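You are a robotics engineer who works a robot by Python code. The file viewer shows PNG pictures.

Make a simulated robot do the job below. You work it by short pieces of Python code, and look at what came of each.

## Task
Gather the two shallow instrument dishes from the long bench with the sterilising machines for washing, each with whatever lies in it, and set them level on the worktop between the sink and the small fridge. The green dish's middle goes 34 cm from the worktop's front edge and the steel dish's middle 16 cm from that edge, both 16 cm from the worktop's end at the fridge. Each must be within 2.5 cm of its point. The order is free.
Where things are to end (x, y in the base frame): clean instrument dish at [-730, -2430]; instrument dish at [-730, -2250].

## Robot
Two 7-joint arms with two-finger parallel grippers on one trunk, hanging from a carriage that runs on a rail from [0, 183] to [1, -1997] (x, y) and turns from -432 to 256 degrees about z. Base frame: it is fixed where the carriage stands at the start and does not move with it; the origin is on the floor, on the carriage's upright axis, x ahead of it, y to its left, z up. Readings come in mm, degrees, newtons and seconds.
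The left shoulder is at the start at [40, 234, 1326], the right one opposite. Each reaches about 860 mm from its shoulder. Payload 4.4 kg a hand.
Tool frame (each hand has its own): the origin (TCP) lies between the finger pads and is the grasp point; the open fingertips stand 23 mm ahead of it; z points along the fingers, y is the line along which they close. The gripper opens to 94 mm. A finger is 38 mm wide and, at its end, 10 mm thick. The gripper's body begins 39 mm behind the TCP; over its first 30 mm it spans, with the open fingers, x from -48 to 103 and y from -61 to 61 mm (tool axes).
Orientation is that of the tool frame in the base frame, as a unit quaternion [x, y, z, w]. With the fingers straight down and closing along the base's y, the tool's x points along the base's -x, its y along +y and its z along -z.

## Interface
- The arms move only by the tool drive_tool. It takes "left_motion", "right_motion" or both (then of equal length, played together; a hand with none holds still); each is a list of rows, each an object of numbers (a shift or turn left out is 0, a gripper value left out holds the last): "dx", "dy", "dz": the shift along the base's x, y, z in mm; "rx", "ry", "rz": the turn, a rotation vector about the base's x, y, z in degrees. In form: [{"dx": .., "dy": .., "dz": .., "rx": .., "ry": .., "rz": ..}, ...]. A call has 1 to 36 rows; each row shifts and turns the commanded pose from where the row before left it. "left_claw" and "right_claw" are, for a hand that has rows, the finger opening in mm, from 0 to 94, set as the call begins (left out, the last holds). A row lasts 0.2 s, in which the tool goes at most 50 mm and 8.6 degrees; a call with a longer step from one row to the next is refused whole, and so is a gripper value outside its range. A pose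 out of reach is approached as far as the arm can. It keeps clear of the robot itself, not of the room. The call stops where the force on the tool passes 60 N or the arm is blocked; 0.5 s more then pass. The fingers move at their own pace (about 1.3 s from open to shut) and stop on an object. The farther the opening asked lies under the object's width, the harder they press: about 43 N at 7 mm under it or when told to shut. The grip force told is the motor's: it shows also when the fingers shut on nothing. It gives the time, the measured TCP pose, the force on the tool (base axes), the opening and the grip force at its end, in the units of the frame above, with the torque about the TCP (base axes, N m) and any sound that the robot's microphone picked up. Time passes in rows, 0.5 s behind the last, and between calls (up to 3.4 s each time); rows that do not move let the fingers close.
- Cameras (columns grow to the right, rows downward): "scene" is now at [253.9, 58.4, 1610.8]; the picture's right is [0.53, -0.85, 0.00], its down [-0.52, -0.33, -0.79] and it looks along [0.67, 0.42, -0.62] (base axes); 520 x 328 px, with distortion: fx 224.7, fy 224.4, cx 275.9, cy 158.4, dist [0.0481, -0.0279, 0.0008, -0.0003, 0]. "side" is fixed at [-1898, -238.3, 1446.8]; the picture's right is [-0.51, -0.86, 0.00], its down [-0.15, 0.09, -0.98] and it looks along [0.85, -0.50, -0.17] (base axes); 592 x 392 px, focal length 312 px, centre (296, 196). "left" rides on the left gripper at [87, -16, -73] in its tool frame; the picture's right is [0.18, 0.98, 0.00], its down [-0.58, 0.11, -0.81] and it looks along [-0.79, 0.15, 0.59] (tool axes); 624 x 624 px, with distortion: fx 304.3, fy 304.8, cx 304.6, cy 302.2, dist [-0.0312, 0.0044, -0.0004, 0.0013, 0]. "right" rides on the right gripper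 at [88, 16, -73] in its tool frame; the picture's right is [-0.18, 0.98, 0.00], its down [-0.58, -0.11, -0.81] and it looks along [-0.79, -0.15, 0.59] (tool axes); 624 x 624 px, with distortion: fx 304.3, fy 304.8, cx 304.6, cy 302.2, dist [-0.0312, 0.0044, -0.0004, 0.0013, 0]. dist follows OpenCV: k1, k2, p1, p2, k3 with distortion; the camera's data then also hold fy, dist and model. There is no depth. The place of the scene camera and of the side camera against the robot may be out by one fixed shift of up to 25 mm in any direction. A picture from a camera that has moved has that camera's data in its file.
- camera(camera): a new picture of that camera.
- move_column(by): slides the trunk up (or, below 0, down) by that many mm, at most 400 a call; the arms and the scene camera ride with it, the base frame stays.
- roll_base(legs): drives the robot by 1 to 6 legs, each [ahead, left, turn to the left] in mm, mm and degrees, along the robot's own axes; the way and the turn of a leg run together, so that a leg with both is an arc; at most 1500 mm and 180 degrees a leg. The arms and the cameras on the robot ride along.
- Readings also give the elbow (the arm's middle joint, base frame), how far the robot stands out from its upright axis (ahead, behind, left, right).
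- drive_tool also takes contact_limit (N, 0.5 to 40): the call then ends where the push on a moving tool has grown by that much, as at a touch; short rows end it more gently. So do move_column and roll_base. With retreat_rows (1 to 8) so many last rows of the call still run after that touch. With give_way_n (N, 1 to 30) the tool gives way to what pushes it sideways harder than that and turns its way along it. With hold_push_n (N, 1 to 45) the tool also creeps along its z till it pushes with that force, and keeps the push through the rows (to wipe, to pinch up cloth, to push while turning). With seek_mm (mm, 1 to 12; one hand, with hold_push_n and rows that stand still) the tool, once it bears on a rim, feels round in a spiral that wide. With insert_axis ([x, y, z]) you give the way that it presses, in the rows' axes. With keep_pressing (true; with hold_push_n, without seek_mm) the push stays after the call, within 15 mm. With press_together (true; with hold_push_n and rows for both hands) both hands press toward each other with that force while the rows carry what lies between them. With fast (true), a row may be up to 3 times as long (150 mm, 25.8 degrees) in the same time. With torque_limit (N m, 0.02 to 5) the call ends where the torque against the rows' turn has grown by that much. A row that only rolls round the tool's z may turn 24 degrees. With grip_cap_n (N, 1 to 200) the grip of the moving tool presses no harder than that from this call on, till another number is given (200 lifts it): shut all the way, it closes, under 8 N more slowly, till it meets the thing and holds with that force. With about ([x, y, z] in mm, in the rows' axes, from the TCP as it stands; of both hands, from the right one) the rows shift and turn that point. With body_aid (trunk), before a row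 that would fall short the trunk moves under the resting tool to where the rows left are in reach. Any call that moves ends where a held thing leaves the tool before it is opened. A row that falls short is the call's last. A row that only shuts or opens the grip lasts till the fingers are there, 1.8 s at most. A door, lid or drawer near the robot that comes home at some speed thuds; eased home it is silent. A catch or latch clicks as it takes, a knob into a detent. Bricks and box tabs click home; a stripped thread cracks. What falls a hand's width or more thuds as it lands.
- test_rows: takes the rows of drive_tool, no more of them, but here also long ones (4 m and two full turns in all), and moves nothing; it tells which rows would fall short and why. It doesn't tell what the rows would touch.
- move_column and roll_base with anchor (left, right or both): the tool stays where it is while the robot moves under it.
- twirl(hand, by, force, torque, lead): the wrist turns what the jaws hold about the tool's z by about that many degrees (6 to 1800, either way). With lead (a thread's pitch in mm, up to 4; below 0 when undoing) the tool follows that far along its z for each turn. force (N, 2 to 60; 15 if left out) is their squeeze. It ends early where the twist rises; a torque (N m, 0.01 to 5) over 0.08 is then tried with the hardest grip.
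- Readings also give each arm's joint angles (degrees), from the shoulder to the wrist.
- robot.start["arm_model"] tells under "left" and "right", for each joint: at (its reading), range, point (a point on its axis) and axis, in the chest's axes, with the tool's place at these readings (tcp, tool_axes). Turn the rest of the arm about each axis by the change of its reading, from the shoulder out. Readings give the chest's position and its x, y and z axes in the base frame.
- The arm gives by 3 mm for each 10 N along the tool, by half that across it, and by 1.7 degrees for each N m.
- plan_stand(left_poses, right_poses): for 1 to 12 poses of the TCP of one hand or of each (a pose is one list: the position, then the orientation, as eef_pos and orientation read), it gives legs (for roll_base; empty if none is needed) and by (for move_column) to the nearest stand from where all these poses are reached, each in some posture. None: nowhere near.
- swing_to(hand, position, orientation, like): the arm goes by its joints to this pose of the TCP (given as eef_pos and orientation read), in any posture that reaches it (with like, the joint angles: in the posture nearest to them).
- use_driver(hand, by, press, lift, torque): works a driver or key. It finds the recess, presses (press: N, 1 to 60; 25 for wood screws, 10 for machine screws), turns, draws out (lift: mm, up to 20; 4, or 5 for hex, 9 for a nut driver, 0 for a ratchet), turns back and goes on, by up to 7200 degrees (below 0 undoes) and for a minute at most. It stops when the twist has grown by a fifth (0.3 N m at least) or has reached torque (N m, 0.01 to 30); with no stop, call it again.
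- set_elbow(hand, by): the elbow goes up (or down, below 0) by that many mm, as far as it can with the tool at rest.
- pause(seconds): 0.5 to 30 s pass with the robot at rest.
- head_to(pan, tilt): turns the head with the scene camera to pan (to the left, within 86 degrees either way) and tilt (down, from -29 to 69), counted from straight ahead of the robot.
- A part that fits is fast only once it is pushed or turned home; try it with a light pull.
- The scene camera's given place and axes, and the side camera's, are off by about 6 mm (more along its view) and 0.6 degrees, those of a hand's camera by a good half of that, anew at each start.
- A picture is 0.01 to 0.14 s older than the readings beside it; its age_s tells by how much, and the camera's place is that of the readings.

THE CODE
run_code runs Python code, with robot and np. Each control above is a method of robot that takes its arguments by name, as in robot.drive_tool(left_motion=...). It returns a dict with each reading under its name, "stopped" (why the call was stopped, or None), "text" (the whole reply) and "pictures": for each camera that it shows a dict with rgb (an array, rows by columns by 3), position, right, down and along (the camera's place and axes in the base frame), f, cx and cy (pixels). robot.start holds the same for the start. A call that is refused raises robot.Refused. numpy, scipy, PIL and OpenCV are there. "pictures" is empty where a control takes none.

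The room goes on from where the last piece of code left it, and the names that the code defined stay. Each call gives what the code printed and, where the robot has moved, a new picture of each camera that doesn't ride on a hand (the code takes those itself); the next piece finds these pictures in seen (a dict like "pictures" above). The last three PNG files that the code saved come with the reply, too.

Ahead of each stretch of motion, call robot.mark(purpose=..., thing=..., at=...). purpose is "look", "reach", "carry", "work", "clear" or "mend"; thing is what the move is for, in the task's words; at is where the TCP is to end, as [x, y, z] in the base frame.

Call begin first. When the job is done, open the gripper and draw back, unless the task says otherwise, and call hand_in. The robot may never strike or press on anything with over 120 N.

Request:
begin()

```text
The code runs in /workdir/runs/start0.
time: 0.0
left_eef_pos: [445.8, 253.7, 1106.7]
left_orientation: [0.0, 1.0, 0.0, 0.0]
left_ft_force: [-0.7, 0.6, -0.5]
left_moment: [-0.02, -0.02, -0.03]
left_width: 94.0
left_grasp_force: 0.1
left_joint angles: [44.2, 44.8, -40.4, 119.1, 67.6, -115.1, 55.3]
left_elbow: [252.9, 484.8, 1141.2]
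right_eef_pos: [366.2, -104.4, 1150.5]
right_orientation: [0.0, 1.0, -0.001, 0.0]
right_ft_force: [-0.5, -0.1, -0.3]
right_moment: [0.01, 0.0, -0.01]
right_width: 93.7
right_grasp_force: 0.1
right_joint angles: [61.7, 30.8, -61.5, 130.9, 79.1, -115.1, 91.6]
right_elbow: [343.3, -402.9, 1180.2]
trunk travel left (down, up): [-463.0, 307.0]
robot x, y, heading: [2.2, 0.5, -0.1]
stands out: [501.0, 94.0, 566.0, 479.0]
chest position: [0.1, 0.5, 1326.8]
chest axes: [[1.0, 0.0, 0.0], [0.0, 1.0, 0.0], [0.0, 0.0, 1.0]]
head pan, tilt: [31.9, 38.1]
at 0 s; pictures: scene, side
```

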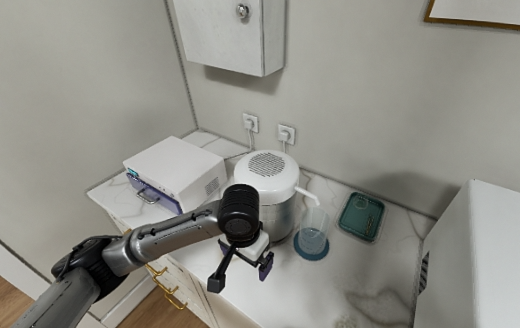

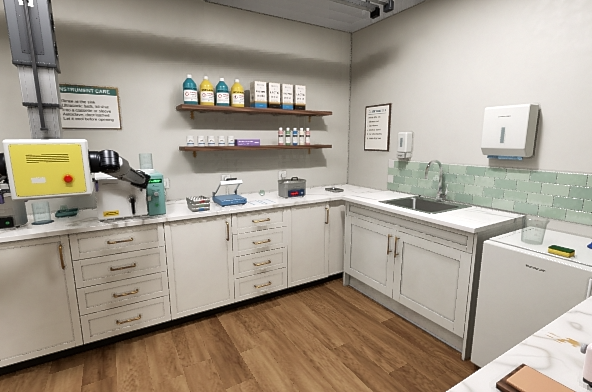

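```python
import cv2, json
from PIL import Image
print(robot.start.keys())
print(robot.start['text'] if 'text' in robot.start else '')
print(json.dumps(robot.start['arm_model'],default=lambda o:o.tolist() if hasattr(o,'tolist') else str(o)))
P=robot.start['pictures']
for k,v in P.items():
    print(k,{a:b for a,b in v.items() if a!='rgb'})
def save(img,name,s=2,box=None):
    im=Image.fromarray(np.asarray(img).astype(np.uint8))
    if box: im=im.crop(box)
    im=im.resize((int(im.width*s),int(im.height*s)),Image.LANCZOS)
    im.save(name)
save(P['scene']['rgb'],'a.png',3)
save(P['side']['rgb'],'b.png',3)
print([m for m in dir(robot) if not m.startswith('_')])
```

```text
dict_keys(['stopped', 'text', 'time', 'left_eef_pos', 'left_orientation', 'left_ft_force', 'left_moment', 'left_width', 'left_grasp_force', 'left_joint angles', 'left_elbow', 'right_eef_pos', 'right_orientation', 'right_ft_force', 'right_moment', 'right_width', 'right_grasp_force', 'right_joint angles', 'right_elbow', 'trunk travel left (down, up)', 'robot x, y, heading', 'stands out', 'chest position', 'chest axes', 'head pan, tilt', 'pictures', 'arm_model'])
time: 0.0
left_eef_pos: [445.8, 253.7, 1106.7]
left_orientation: [0.0, 1.0, 0.0, 0.0]
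left_ft_force: [-0.7, 0.6, -0.5]
left_moment: [-0.02, -0.02, -0.03]
left_width: 94.0
left_grasp_force: 0.1
left_joint angles: [44.2, 44.8, -40.4, 119.1, 67.6, -115.1, 55.3]
left_elbow: [252.9, 484.8, 1141.2]
right_eef_pos: [366.2, -104.4, 1150.5]
right_orientation: [0.0, 1.0, -0.001, 0.0]
right_ft_force: [-0.5, -0.1, -0.3]
right_moment: [0.01, 0.0, -0.01]
right_width: 93.7
right_grasp_force: 0.1
right_joint angles: [61.7, 30.8, -61.5, 130.9, 79.1, -115.1, 91.6]
right_elbow: [343.3, -402.9, 1180.2]
trunk travel left (down, up): [-463.0, 307.0]
robot x, y, heading: [2.2, 0.5, -0.1]
stands out: [501.0, 94.0, 566.0, 479.0]
chest position: [0.1, 0.5, 1326.8]
chest axes: [[1.0, 0.0, 0.0], [0.0, 1.0, 0.0], [0.0, 0.0, 1.0]]
head pan, tilt: [31.9, 38.1]
{"left": {"at": [44.21, 44.83, -40.42, 119.08, 67.57, -115.13, 55.32], "range": [[-66.0, 170.0], [-23.0, 147.0], [-147.0, 147.0], [2.0, 144.0], [-164.0, 164.0], [-115.0, 115.0], [-172.0, 172.0]], "point": [[40.0, 161.4, 0.0], [40.0, 234.4, 0.0], [95.6, 313.6, -57.1], [252.2, 484.0, -184.0], [332.5, 418.7, -150.6], [446.6, 254.0, -56.6], [446.6, 254.0, -111.6]], "axis": [[0.0, -1.0, 0.0], [0.7168, 0.0, 0.6973], [-0.4945, -0.705, 0.5083], [-0.0905, -0.5399, -0.8369], [-0.5152, 0.7445, -0.4246], [-0.8223, -0.569, 0.0001], [0.0002, 0.0, 1.0]], "slides": [false, false, false, false, false, false, false], "tcp": [446.5, 254.0, -218.6], "tool_axes": [[-1.0, 0.0001, 0.0002], [0.0001, 1.0, 0.0], [-0.0002, 0.0, -1.0]]}, "right": {"at": [61.74, 30.75, -61.46, 130.91, 79.11, -115.08, 91.64], "range": [[-66.0, 170.0], [-23.0, 147.0], [-147.0, 147.0], [2.0, 144.0], [-164.0, 164.0], [-115.0, 115.0], [-172.0, 172.0]], "point": [[40.0, -161.4, 0.0], [40.0, -234.3, 0.0], [125.0, -291.8, -45.7], [342.9, -402.2, -145.8], [370.9, -304.6, -107.1], [365.2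, -104.1, -13.3], [365.2, -104.2, -68.3]], "axis": [[0.0, -1.0, 0.0], [-0.4734, 0.0, -0.8808], [0.757, -0.5113, -0.4069], [0.2007, -0.4106, 0.8895], [-0.0257, 0.9054, 0.4237], [0.9996, 0.0284, 0.0], [0.0, -0.0001, -1.0]], "slides": [false, false, false, false, false, false, false], "tcp": [365.2, -104.2, -175.3], "tool_axes": [[-1.0, 0.0002, 0.0], [0.0002, 1.0, -0.0001], [0.0, -0.0001, -1.0]]}}
scene {'position': array([ 253.9,   58.4, 1610.8]), 'right': array([ 0.528 , -0.8492,  0.    ]), 'down': array([-0.524 , -0.3258, -0.787 ]), 'along': array([ 0.6683,  0.4155, -0.617 ]), 'f': 224.7, 'cx': 275.9, 'cy': 158.4, 'fy': 224.4, 'dist': array([ 0.0481, -0.0279,  0.0008, -0.0003,  0.    ]), 'model': 'radial', 'age_s': 0.076}
right {'position': array([ 276.7,  -87.8, 1222.6]), 'right': array([ 0.1841,  0.9829, -0.0011]), 'down': array([ 0.5817, -0.1081,  0.8062]), 'along': array([ 0.7923, -0.1491, -0.5916]), 'f': 304.3, 'cx': 304.6, 'cy': 302.2, 'fy': 304.8, 'dist': array([-0.0312,  0.0044, -0.0004,  0.0013,  0.    ]), 'model': 'radial', 'age_s': 0.081}
left {'position': array([ 358.2,  236.3, 1180. ]), 'right': array([-1.845e-01,  9.828e-01, -2.000e-04]), 'down': array([0.5815, 0.1094, 0.8062]), 'along': array([ 0.7923,  0.1487, -0.5917]), 'f': 304.3, 'cx': 304.6, 'cy': 302.2, 'fy': 304.8, 'dist': array([-0.0312,  0.0044, -0.0004,  0.0013,  0.    ]), 'model': 'radial', 'age_s': 0.082}
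side {'position': array([-1898. ,  -238.3,  1446.8]), 'right': array([-0.5072, -0.8619,  0.    ]), 'down': array([-0.1487,  0.0875, -0.985 ]), 'along': array([ 0.8489, -0.4995, -0.1725]), 'f': 312.2, 'cx': 296.0, 'cy': 196.0, 'age_s': 0.08}
['Refused', 'start']
at 0 s; pictures: a.png, b.png
```

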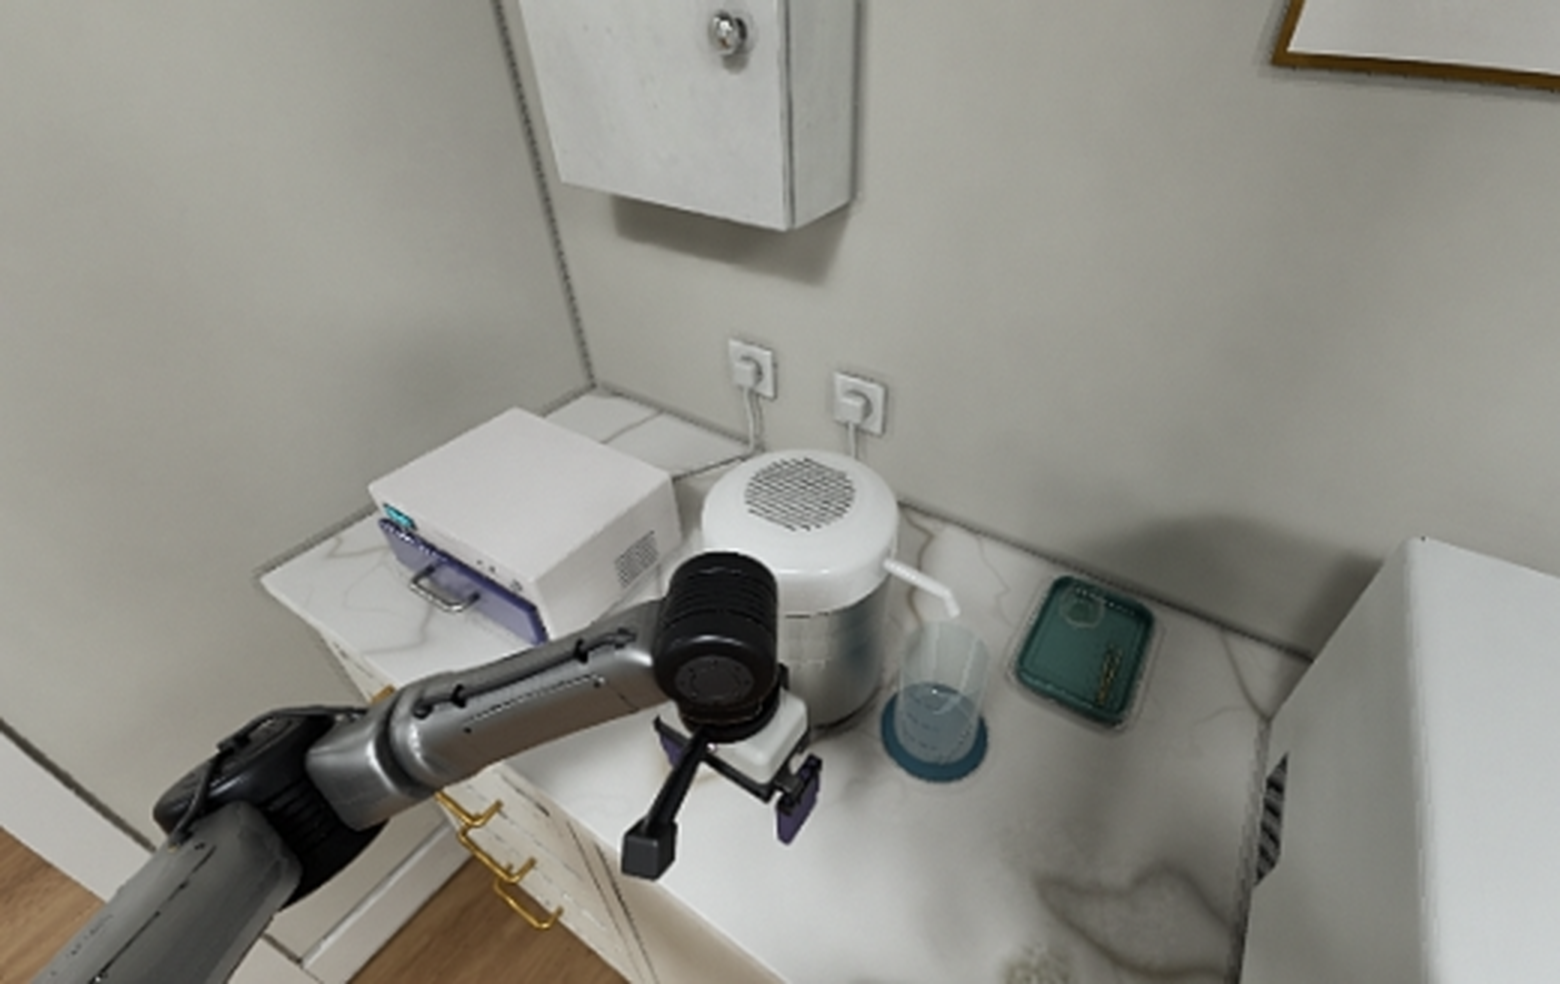

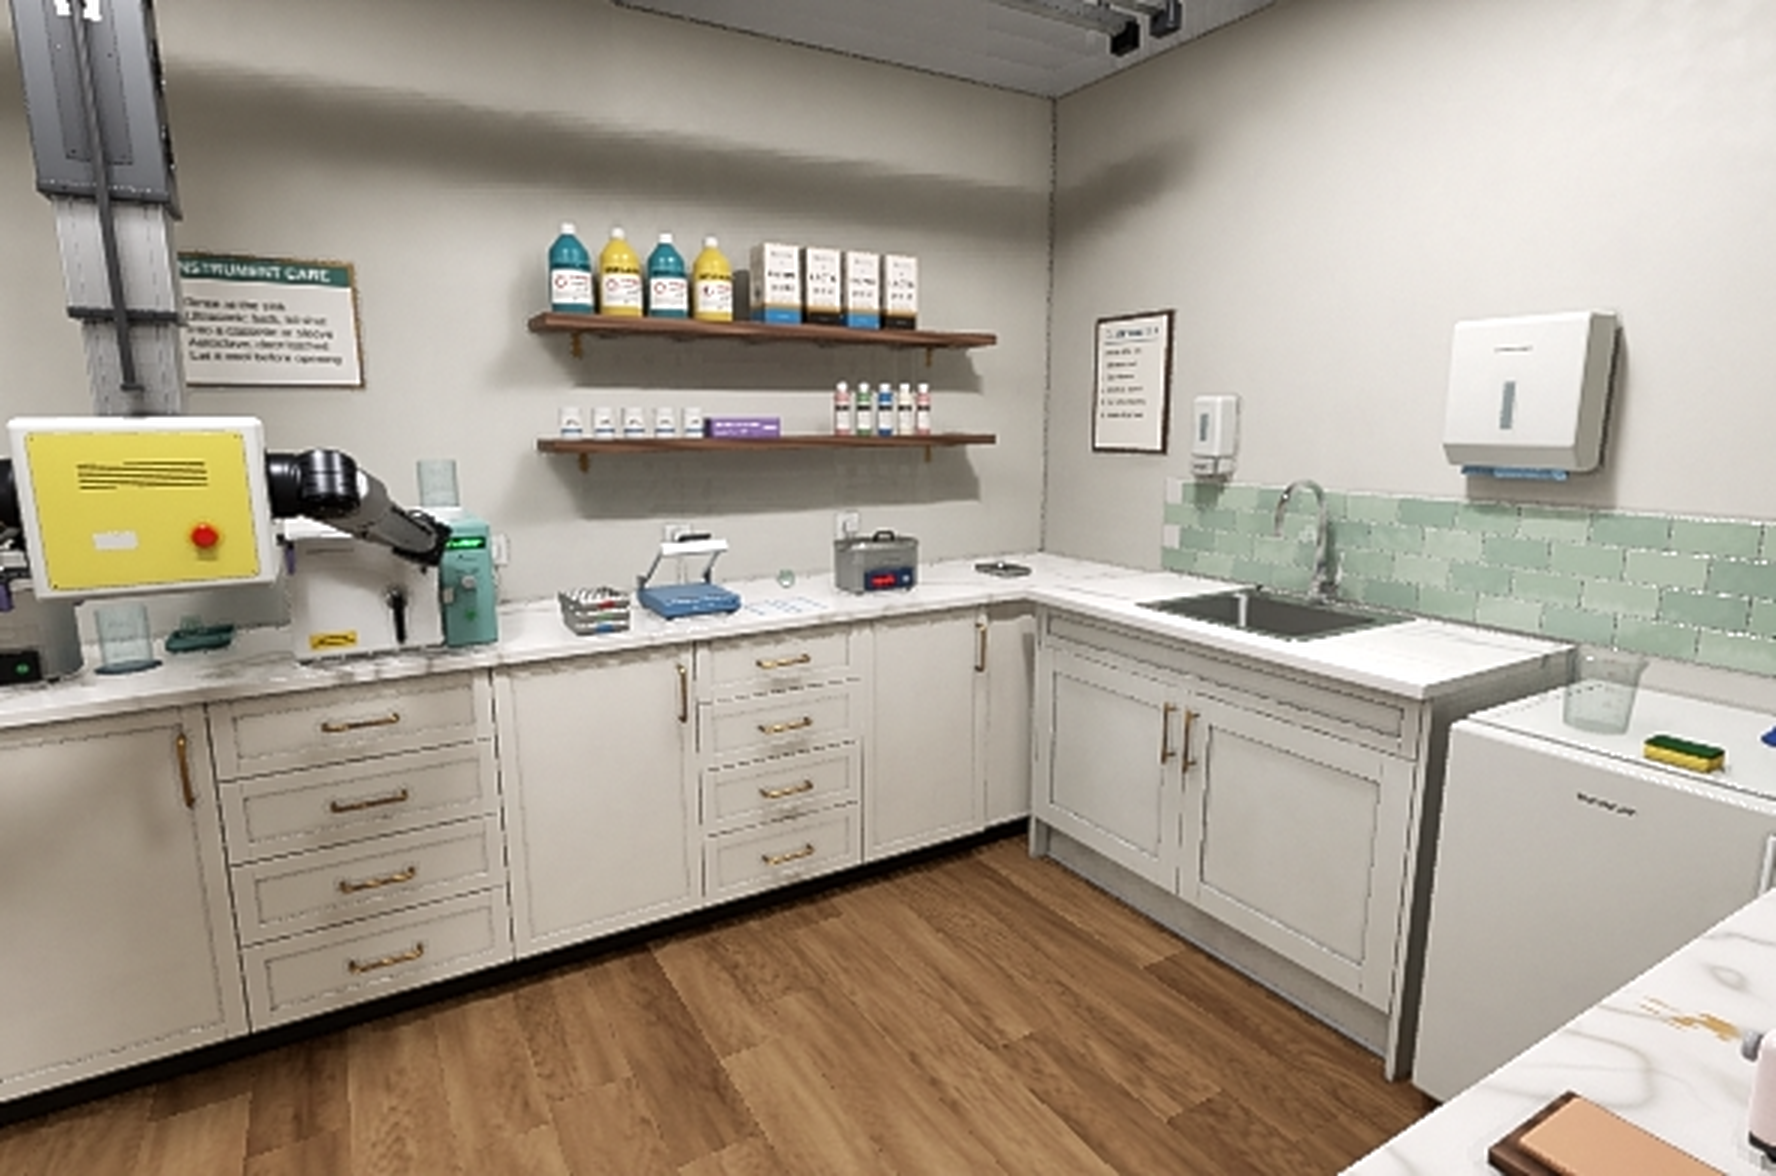

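```python
l=robot.camera(camera='left'); r=robot.camera(camera='right')
print(l.keys())
L0=l['pictures']['left']; R0=r['pictures']['right']
save(L0['rgb'],'l.png',2); save(R0['rgb'],'r.png',2)
save(P['scene']['rgb'],'a.png',10,(290,170,420,270))
```

```text
dict_keys(['stopped', 'text', 'taken', 'pictures'])
at 0 s; pictures: l.png, r.png, a.png
```

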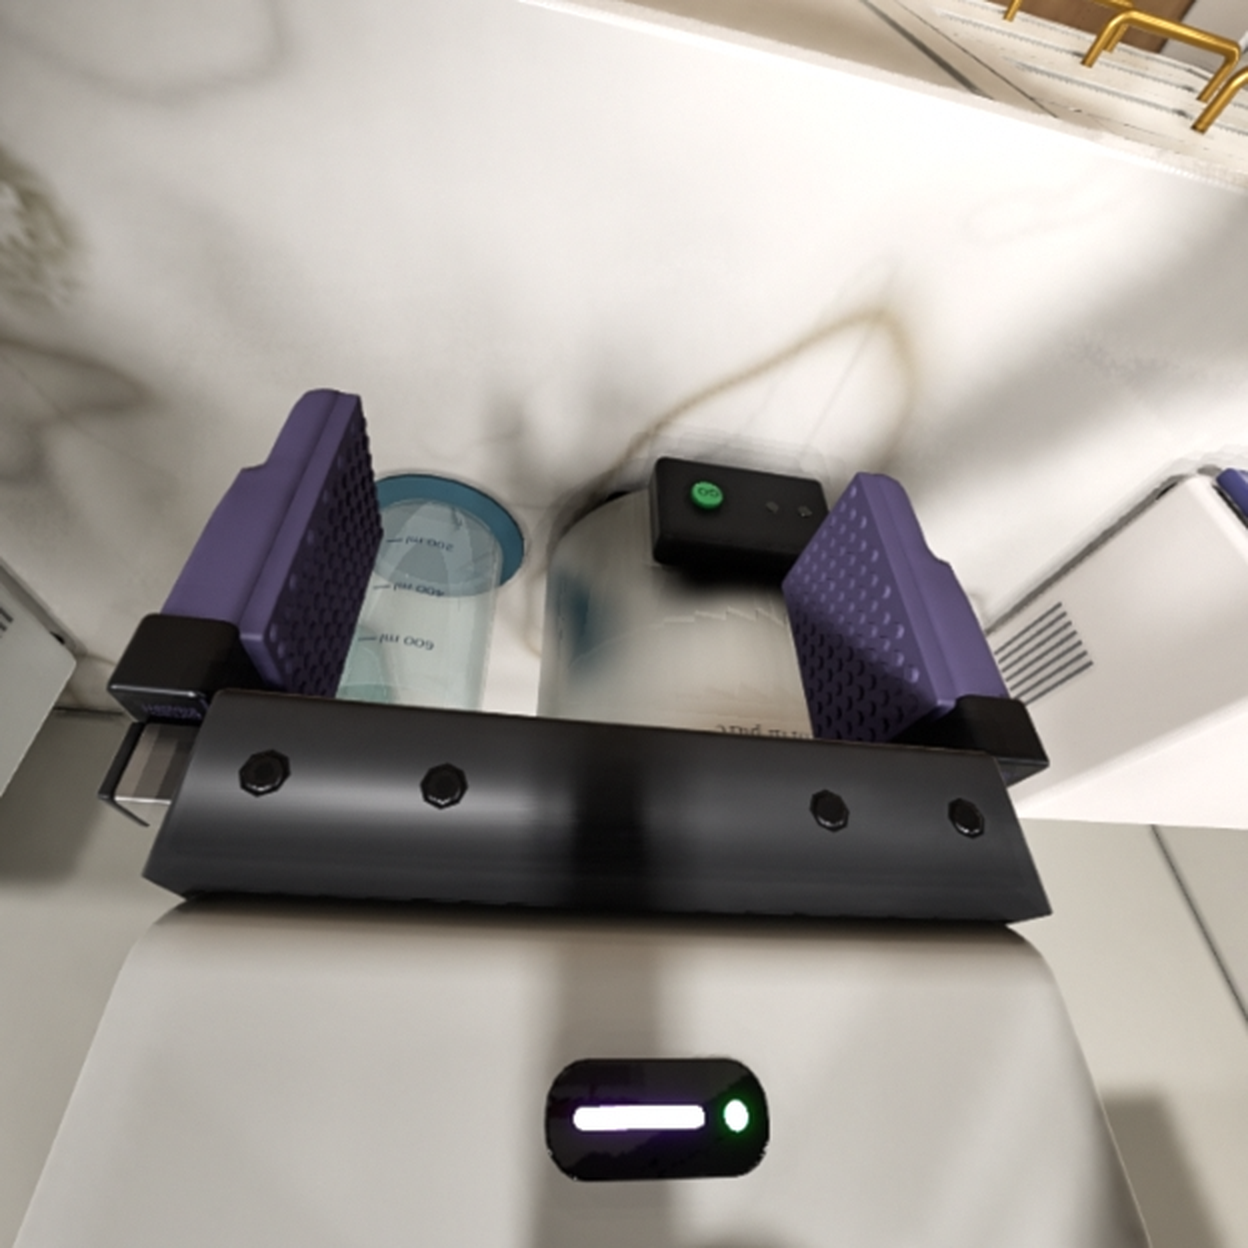

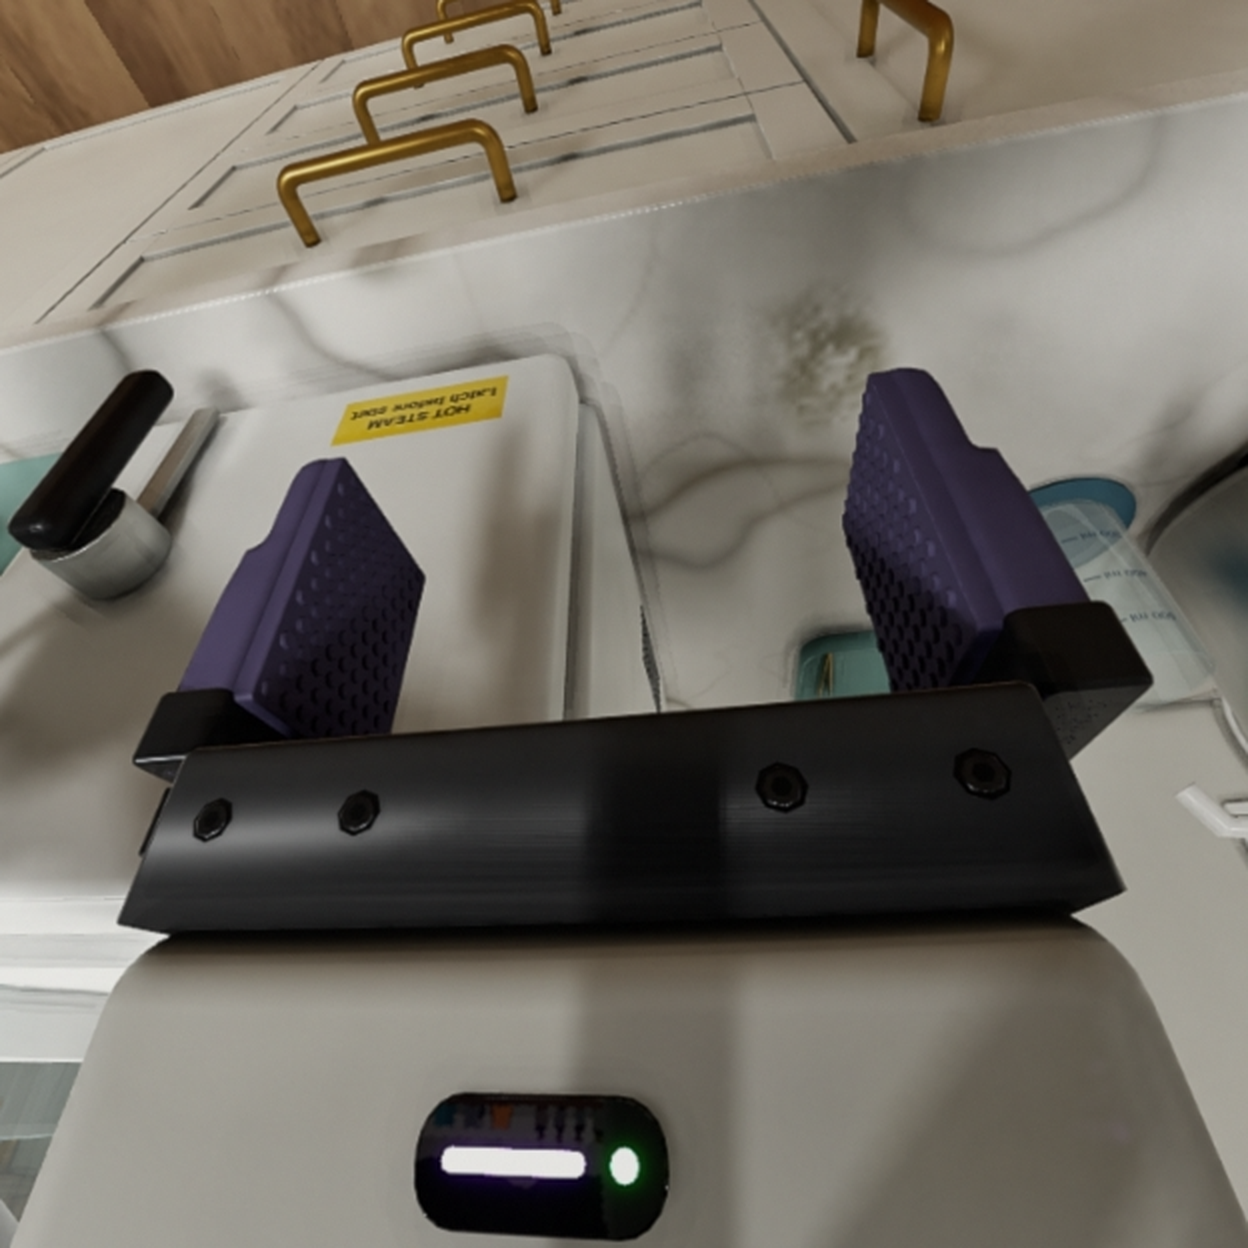

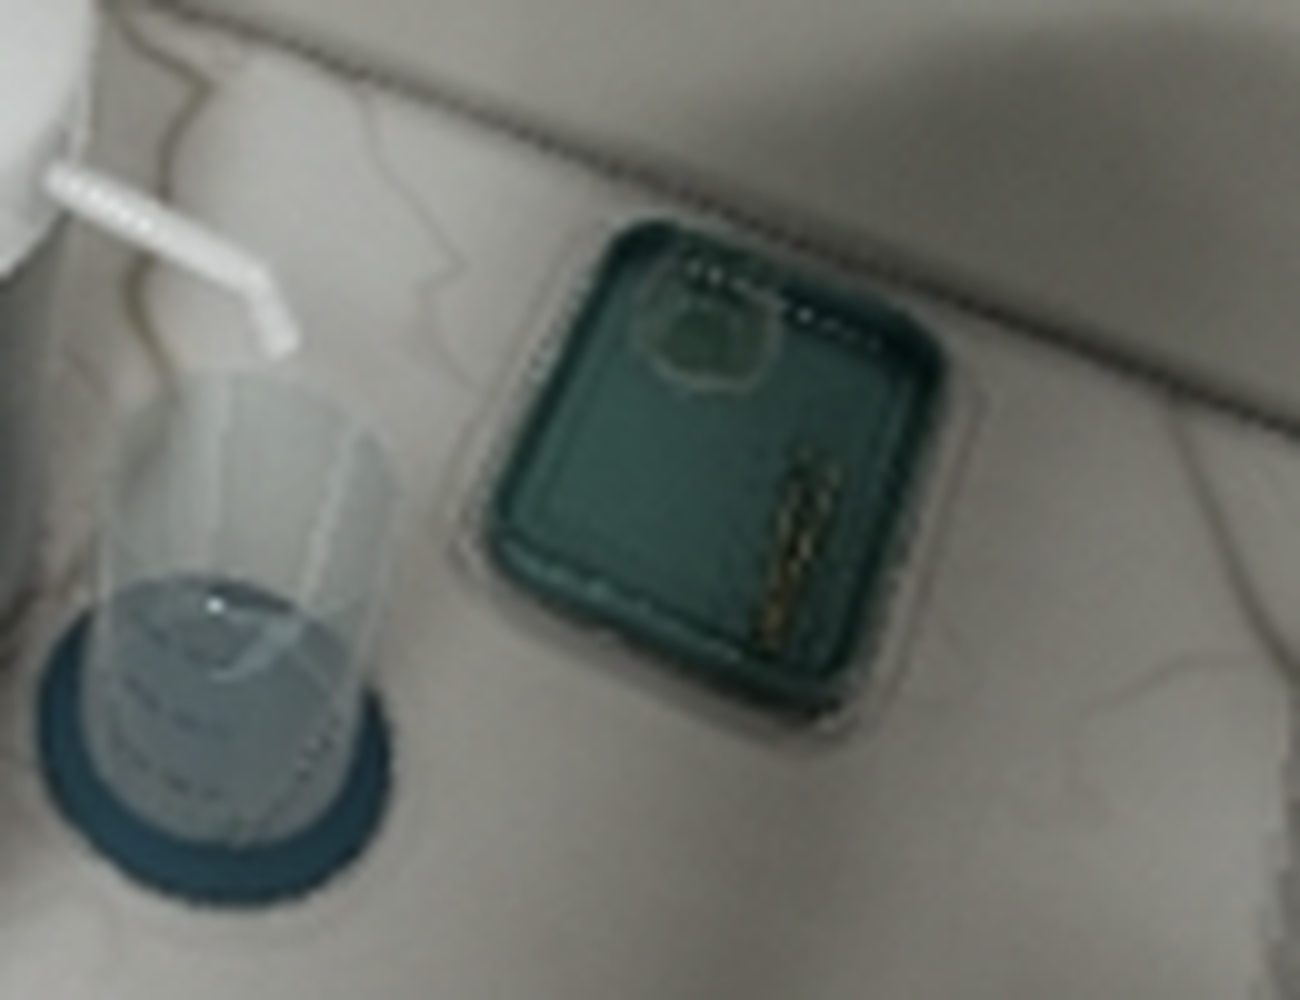

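```python
from scipy.spatial.transform import Rotation as Rot
def K(p): return np.array([[p['f'],0,p['cx']],[0,p.get('fy',p['f']),p['cy']],[0,0,1.]])
def Rm(p): return np.array([p['right'],p['down'],p['along']],float)
def dist(p): return np.array(p.get('dist',np.zeros(5)),float)
def ray(p,u,v):
    x=cv2.undistortPoints(np.array([[[u,v]]],float),K(p),dist(p))[0,0]
    d=Rm(p).T@np.array([x[0],x[1],1.]); return np.array(p['position'],float),d/np.linalg.norm(d)
def onz(p,u,v,z):
    o,d=ray(p,u,v); return o+d*(z-o[2])/d[2]
def onplane(p,u,v,ax,val):
    o,d=ray(p,u,v); return o+d*(val-o[ax])/d[ax]
def proj(p,X):
    X=np.atleast_2d(np.array(X,float)); c=(Rm(p)@(X-np.array(p['position'])).T).T
    uv,_=cv2.projectPoints(c,np.zeros(3),np.zeros(3),K(p),dist(p)); return uv[:,0]
def tri(obs):
    A=np.zeros((3,3));b=np.zeros(3)
    for p,u,v in obs:
        o,d=ray(p,u,v);M=np.eye(3)-np.outer(d,d);A+=M;b+=M@o
    X=np.linalg.solve(A,b)
    res=[np.linalg.norm(np.cross(X-ray(p,u,v)[0],ray(p,u,v)[1])) for p,u,v in obs]
    return X.round(1),np.round(res,1)
S0=P['scene'];D0=P['side']
def c(u,v,s,box=(0,0)): return ((u+.5)/s-.5+box[0],(v+.5)/s-.5+box[1])
# stain blob
print(tri([(S0,*c(1035,968,3)),(R0,*c(825,350,2)),(L0,*c(10,215,2))]))
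# vein tip
print(tri([(S0,*c(1035,880,3)),(L0,*c(150,400,2))]))
for z in (860,880,900):
    print(z,[onz(S0,*c(u,v,10,(290,170)),z+25).round() for u,v in [(635,205),(965,345),(830,735),(470,560)]])
    print(' side green',onz(D0,*c(200,640,3),z+10).round(),' steel',onz(D0,*c(1003,570,3),z+10).round(),'corner',onz(D0,*c(1424,688,3),z).round(), onz(D0,*c(1577,645,3),z).round(),onz(D0,*c(1030,590,3),z).round())
save(D0['rgb'],'b.png',10,(270,160,400,220))
save(D0['rgb'],'c.png',10,(20,180,130,240))
```

```text
(array([512.6,   5.3, 890.4]), array([18.3, 14.8,  7.7]))
(array([586.8,  36.7, 912.5]), array([1.8, 1.8]))
860 [array([1027.,  138.,  885.]), array([1.021e+03, 1.000e+00, 8.850e+02]), array([810.,   5., 885.]), array([812., 136., 885.])]
 side green [1198.  117.  870.]  steel [ 1090. -2531.   870.] corner [ -745. -2323.   860.] [ -713. -3097.   860.] [  714. -2366.   860.]
880 [array([1006.,  136.,  905.]), array([1000.,    2.,  905.]), array([795.,   7., 905.]), array([797., 134., 905.])]
 side green [1091.  105.  890.]  steel [  987. -2451.   890.] corner [ -784. -2252.   880.] [ -753. -3000.   880.] [  625. -2293.   880.]
900 [array([985., 134., 925.]), array([978.,   4., 925.]), array([780.,   8., 925.]), array([781., 132., 925.])]
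 side green [984.  92. 910.]  steel [  883. -2372.   910.] corner [ -824. -2181.   900.] [ -793. -2902.   900.] [  536. -2221.   900.]
at 0 s; pictures: b.png, c.png
```

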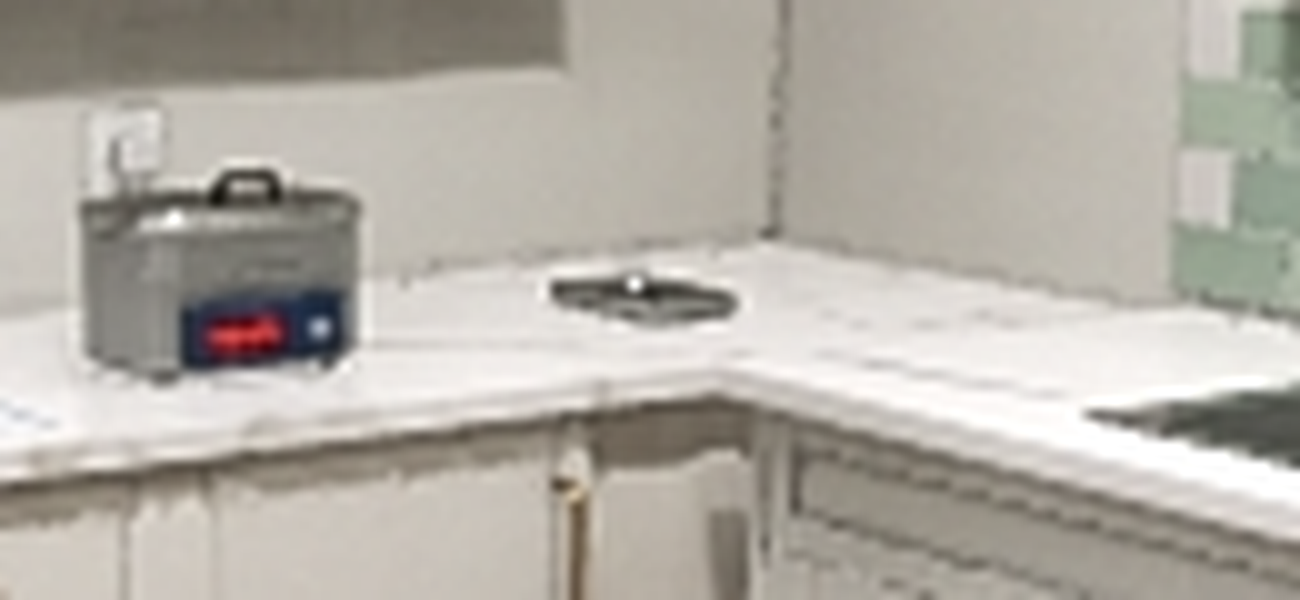

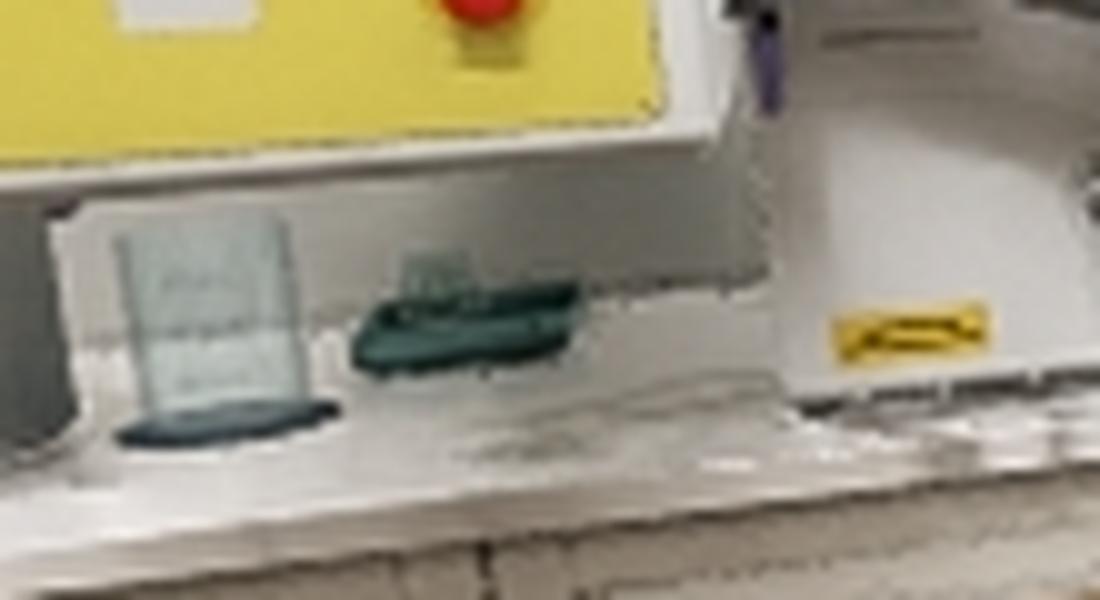

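```python
def rect(p,z,x0,x1,y0,y1,s=1.0):
    # top view: image up = +x, image left = +y
    xs=np.arange(x1,x0,-1/s); ys=np.arange(y1,y0,-1/s)
    X,Y=np.meshgrid(xs,ys,indexing='ij')
    W=np.stack([X,Y,np.full_like(X,z)],-1).reshape(-1,3)
    cc=(Rm(p)@(W-np.array(p['position'])).T).T
    x=cc[:,0]/cc[:,2];y=cc[:,1]/cc[:,2];k=dist(p);r2=x*x+y*y
    f=1+k[0]*r2+k[1]*r2**2+k[4]*r2**3
    xd=x*f+2*k[2]*x*y+k[3]*(r2+2*x*x); yd=y*f+k[2]*(r2+2*y*y)+2*k[3]*x*y
    u=xd*p['f']+p['cx'];v=yd*p.get('fy',p['f'])+p['cy']
    bad=(cc[:,2]<=0)|(r2>3); u[bad]=-10
    return cv2.remap(np.asarray(p['rgb']).astype(np.uint8),u.reshape(X.shape).astype(np.float32),v.reshape(X.shape).astype(np.float32),cv2.INTER_CUBIC)
def grid(img,x0,x1,y0,y1,s,step=50):
    img=img.copy()
    for x in range(int(np.ceil(x0/step))*step,int(x1)+1,step):
        v=int(round((x1-x)*s)); cv2.line(img,(0,v),(12,v),(255,0,0),1); cv2.putText(img,str(x),(14,v+4),0,0.4,(255,0,0),1)
        for y in range(int(np.ceil(y0/step))*step,int(y1)+1,step):
            u=int(round((y1-y)*s)); cv2.drawMarker(img,(u,v),(255,0,0),cv2.MARKER_CROSS,5,1)
    for y in range(int(np.ceil(y0/step))*step,int(y1)+1,step):
        u=int(round((y1-y)*s)); cv2.putText(img,str(y),(u-14,12),0,0.4,(255,0,0),1)
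    return img
b=(350,1050,-250,450)
ims=[grid(rect(p,915,*b,1),*b,1) for p in (S0,L0,R0)]
Image.fromarray(np.hstack(ims)).save('a.png')
```

```text
at 0 s; pictures: none, as the robot has not moved
```

```python
import os
print(os.getcwd(),os.listdir('.'))
Image.fromarray(np.hstack(ims)).save('rect1.png')
```

```text
/workdir/runs/start0 ['now.json', '.link', 'r.png', '.new', 'a.png', '.mark', 'c.png', '.shown', 'l.png', 'printed.txt', 'pics', 'b.png']
at 0 s; pictures: none, as the robot has not moved
```

View /workdir/runs/start0/rect1.png

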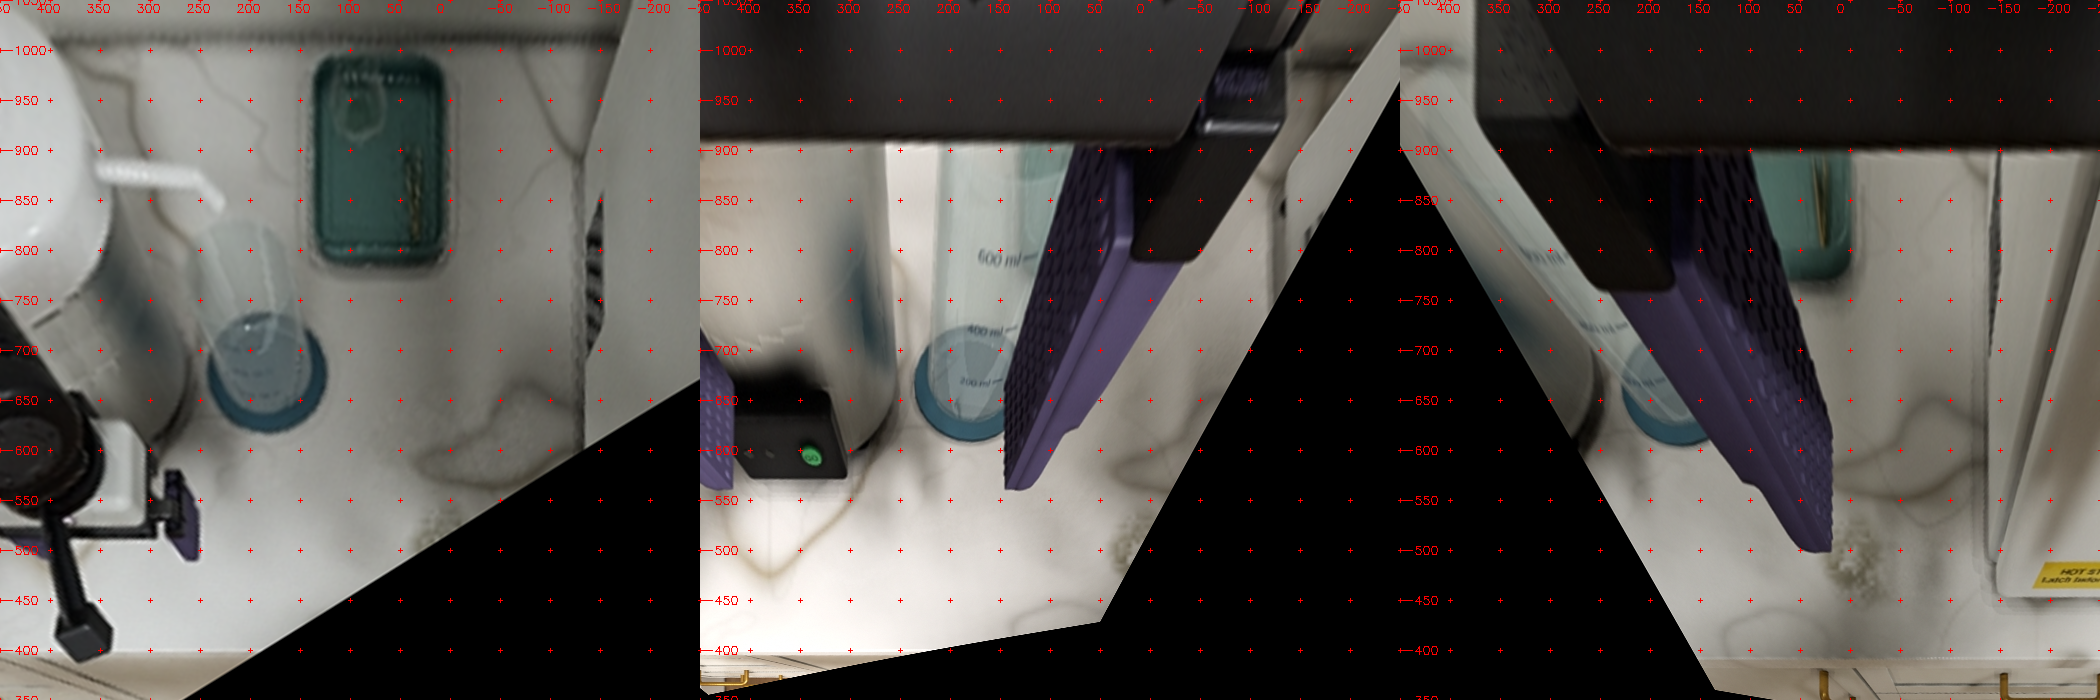

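```python
print('autoclave back top', onplane(S0,*c(1415,540,3),1,-140).round(), 'top edge', onplane(S0,*c(1432,980,3),1,-140).round())
print('room corner', onz(S0,*c(595,385,3),902).round(), onz(S0,*c(258,577,3),902).round())
print('wall cabinet', onplane(S0,*c(853,200,3),0,1020).round())
print('beaker top', onplane(D0,*c(205,215,10,(20,180)),0,682).round(), 'coaster',onplane(D0,*c(228,423,10,(20,180)),0,682).round())
print('spout', onplane(S0,*c(955,612,3),0,682).round(), onplane(S0,*c(890,565,3),0,682).round())
print('distiller top', onplane(S0,*c(800,493,3),0,685).round())
print('green front rim/bottom (side)', [onplane(D0,*c(u,v,10,(20,180)),0,795).round() for u,v in [(355,345),(560,322),(460,368)]])
print('cup', [onplane(D0,*c(u,v,10,(20,180)),0,945).round() for u,v in [(405,258),(470,252)]])
print('autoclave side view', [onplane(D0,*c(u,v,3),0,460).round() for u,v in [(293,535),(300,655),(497,640),(490,525)]])
print('bench edge side', [onplane(D0,*c(u,v,3),0,395).round() for u,v in [(5,715),(495,652),(1030,589)]])
print('wt corner', [onplane(D0,*c(u,v,3),1,-2090).round() for u,v in [(1424,688),(1030,589)]])
save(D0['rgb'],'s1.png',6,(330,140,592,280))
```

```text
autoclave back top [ 880. -140. 1207.] top edge [ 513. -140. 1197.]
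room corner [1027. 1102.  902.] [ 403. 1096.  902.]
wall cabinet [1020.  499. 1359.]
beaker top [ 682.  188. 1062.] coaster [682. 191. 922.]
spout [ 682.  182. 1109.] [ 682.  254. 1134.]
distiller top [ 685.  361. 1177.]
green front rim/bottom (side) [array([795., 135., 945.]), array([795.,  17., 948.]), array([795.,  78., 922.])]
cup [array([945., 119., 979.]), array([945.,  80., 980.])]
autoclave side view [array([ 460., -151., 1216.]), array([ 460., -139.,  954.]), array([ 460., -538.,  940.]), array([ 460., -542., 1216.])]
bench edge side [array([395., 333., 912.]), array([ 395., -524.,  927.]), array([  395., -2106.,   935.])]
wt corner [array([ -874., -2090.,   926.]), array([  375., -2090.,   939.])]
at 0 s; pictures: s1.png
```

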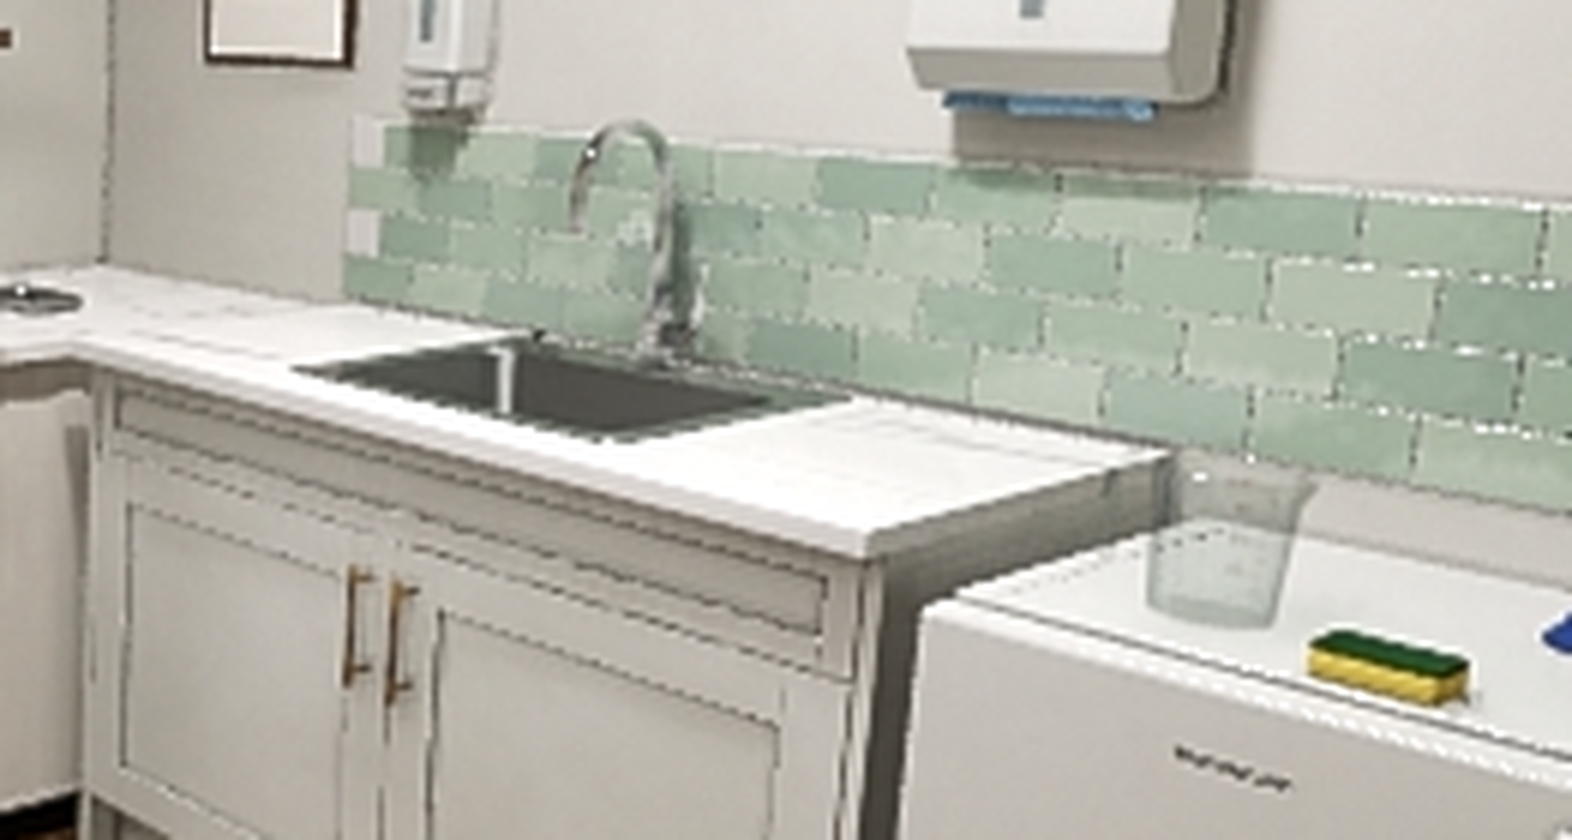

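View /workdir/runs/start0/s1.png

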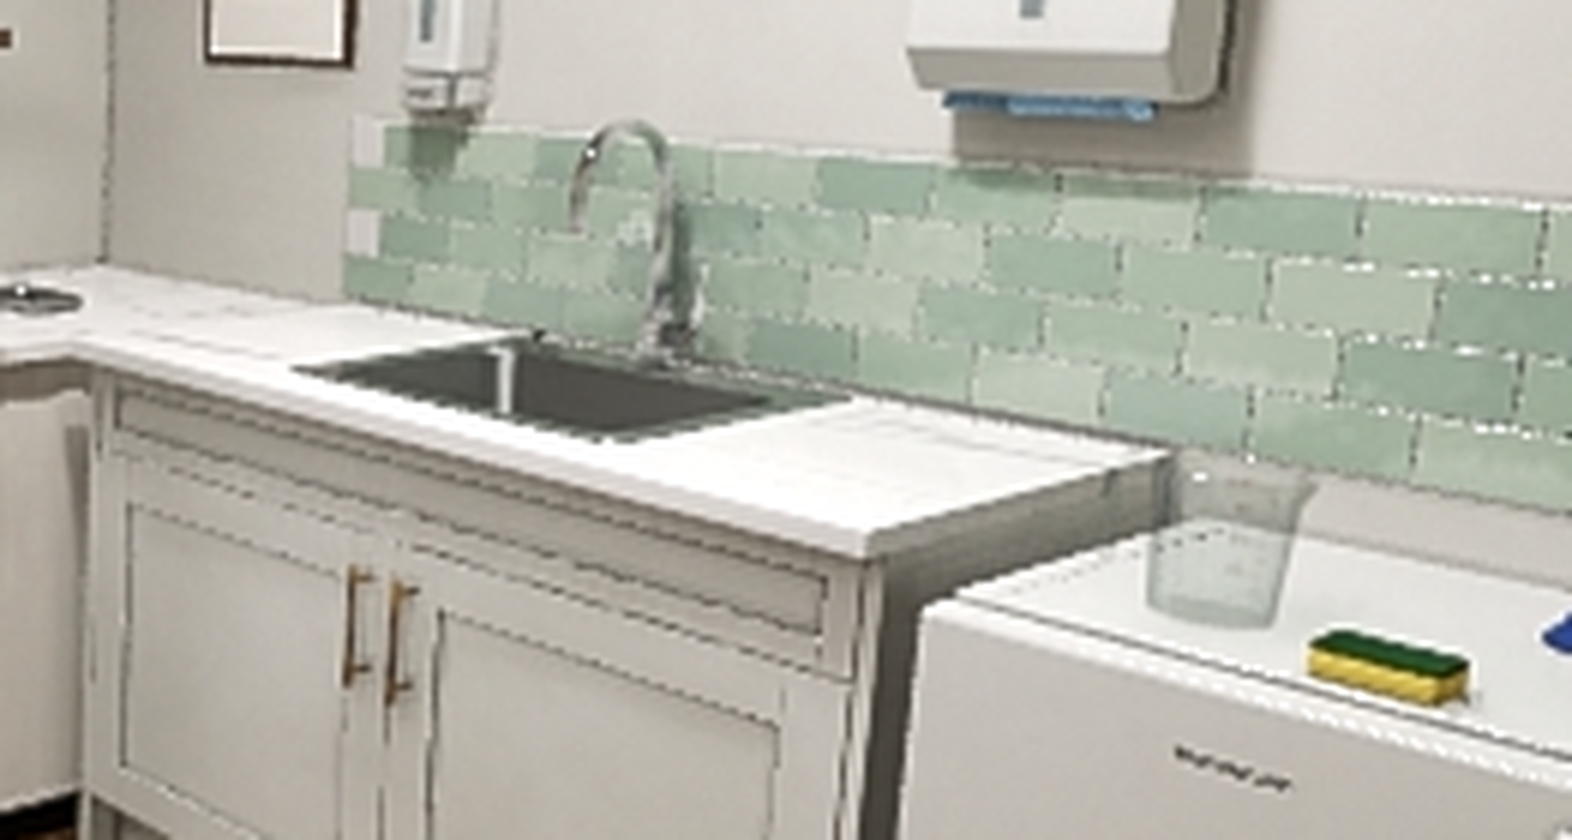

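```python
from scipy.interpolate import CubicSpline, PchipInterpolator
from scipy.spatial.transform import Slerp, RotationSpline
ST=dict(robot.start)
def upd(r):
    for k,v in r.items():
        if k not in('pictures','text'): ST[k]=v
    return r
DOWN=Rot.from_quat([0,1,0,0])
def Rz(a): return Rot.from_euler('z',a,degrees=True)
def Ry(a): return Rot.from_euler('y',a,degrees=True)
def Rx(a): return Rot.from_euler('x',a,degrees=True)
def pose(h): return np.array(ST[h+'_eef_pos'],float),Rot.from_quat(ST[h+'_orientation'])
def path(p0,R0_,wps,step=32,astep=6,n=None,ease=True):
    """smooth path through waypoints [(pos,Rot)], eased; returns list of poses"""
    Ps=[np.array(p0,float)]+[np.array(w[0],float) for w in wps]; Rs=[R0_]+[w[1] for w in wps]
    seg=[max(np.linalg.norm(Ps[i+1]-Ps[i])/step,np.degrees((Rs[i+1]*Rs[i].inv()).magnitude())/astep,1e-3) for i in range(len(wps))]
    t=np.r_[0,np.cumsum(seg)]
    if n is None: n=int(np.ceil(t[-1]*(1.3 if ease else 1)))+(1 if ease else 0)
    v=np.ones(n)
    if ease:
        k=max(1,int(round(n*0.25)))
        for i in range(k): v[i]=v[-1-i]=min(v[i],(i+0.7)/(k+0.7))
    s=np.cumsum(v)/v.sum()*t[-1]; s=np.clip(s,0,t[-1])
    pp=PchipInterpolator(t,np.array(Ps))(s) if len(wps)>1 else Ps[0]+np.outer(s/t[-1],Ps[1]-Ps[0])
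    rv=np.array([(R*R0_.inv()).as_rotvec() for R in Rs])
    rr=PchipInterpolator(t,rv)(s) if len(wps)>1 else np.outer(s/t[-1],rv[1])
    return [(pp[i],Rot.from_rotvec(rr[i])*R0_) for i in range(n)]
def torows(p0,R0_,poses):
    rows=[];p,R=np.array(p0,float),R0_
    for q,Q in poses:
        d=q-p; w=np.degrees((Q*R.inv()).as_rotvec())
        rows.append(dict(dx=float(d[0]),dy=float(d[1]),dz=float(d[2]),rx=float(w[0]),ry=float(w[1]),rz=float(w[2]))); p,R=q,Q
    return rows
def mk(h,wps,**k):
    p,R=pose(h); return torows(p,R,path(p,R,wps,**k))
def show(r):
    upd(r); print(r['text'])
CAM={'left':None,'right':None}
for h,pic in (('left',L0),('right',R0)):
    p,R=pose(h); CAM[h]=(R.inv().apply(np.array(pic['position'])-p), Rm(pic)@R.as_matrix())
def fakecam(h,p,R):
    o,M=CAM[h]; Mw=M@R.as_matrix().T
    d={k:v for k,v in L0.items() if k!='rgb'}; d.update(position=p+R.apply(o),right=Mw[0],down=Mw[1],along=Mw[2]); return d
def boxpts(x,y,z): return np.array([[a,b,c_] for a in x for b in y for c_ in z],float)
def preview(h,p,R,w,polys):
    cam=fakecam(h,np.array(p,float),R); img=np.full((624,624,3),255,np.uint8)
    for poly in polys:
        cv2.polylines(img,[proj(cam,poly).astype(np.int32)],True,(0,130,0),2)
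    for s in(-1,1):
        q=proj(cam,R.apply(boxpts((-19,19),(s*w/2,s*(w/2+11)),(23,-39)))+p)
        cv2.polylines(img,[cv2.convexHull(q.astype(np.int32))],True,(120,0,160),2)
    img[365:]=img[365:]//2
    return img
gd=np.array([[790,0,927],[995,0,927],[995,130,927],[790,130,927]],float)
ims=[preview('left',p,R,34,[gd]) for p,R in [((640,45,1060),Rz(40)*DOWN),((660,45,1050),Ry(-8)*Rz(45)*DOWN),((760,66,1000),Ry(-15)*Rz(90)*DOWN)]]
Image.fromarray(np.hstack(ims)).save('pv.png')
rows=mk('left',[((650,45,1060),Ry(-8)*Rz(40)*DOWN)])
print(len(rows)); t=robot.test_rows(left_motion=rows); print(t)
q=(Ry(-15)*Rz(90)*DOWN).as_quat()
print(robot.plan_stand(left_poses=[[800,66,925,*q]]))
```

```text
14
{'stopped': None, 'text': 'every row is in reach', 'every row is in reach': '', 'pictures': {}}
{'stopped': None, 'text': 'legs: [[0.0, 0.0, -60.0]]\nby: -100.0', 'legs': [[0.0, 0.0, -60.0]], 'by': -100.0, 'pictures': {}}
at 0 s; pictures: scene, side, pv.png
```

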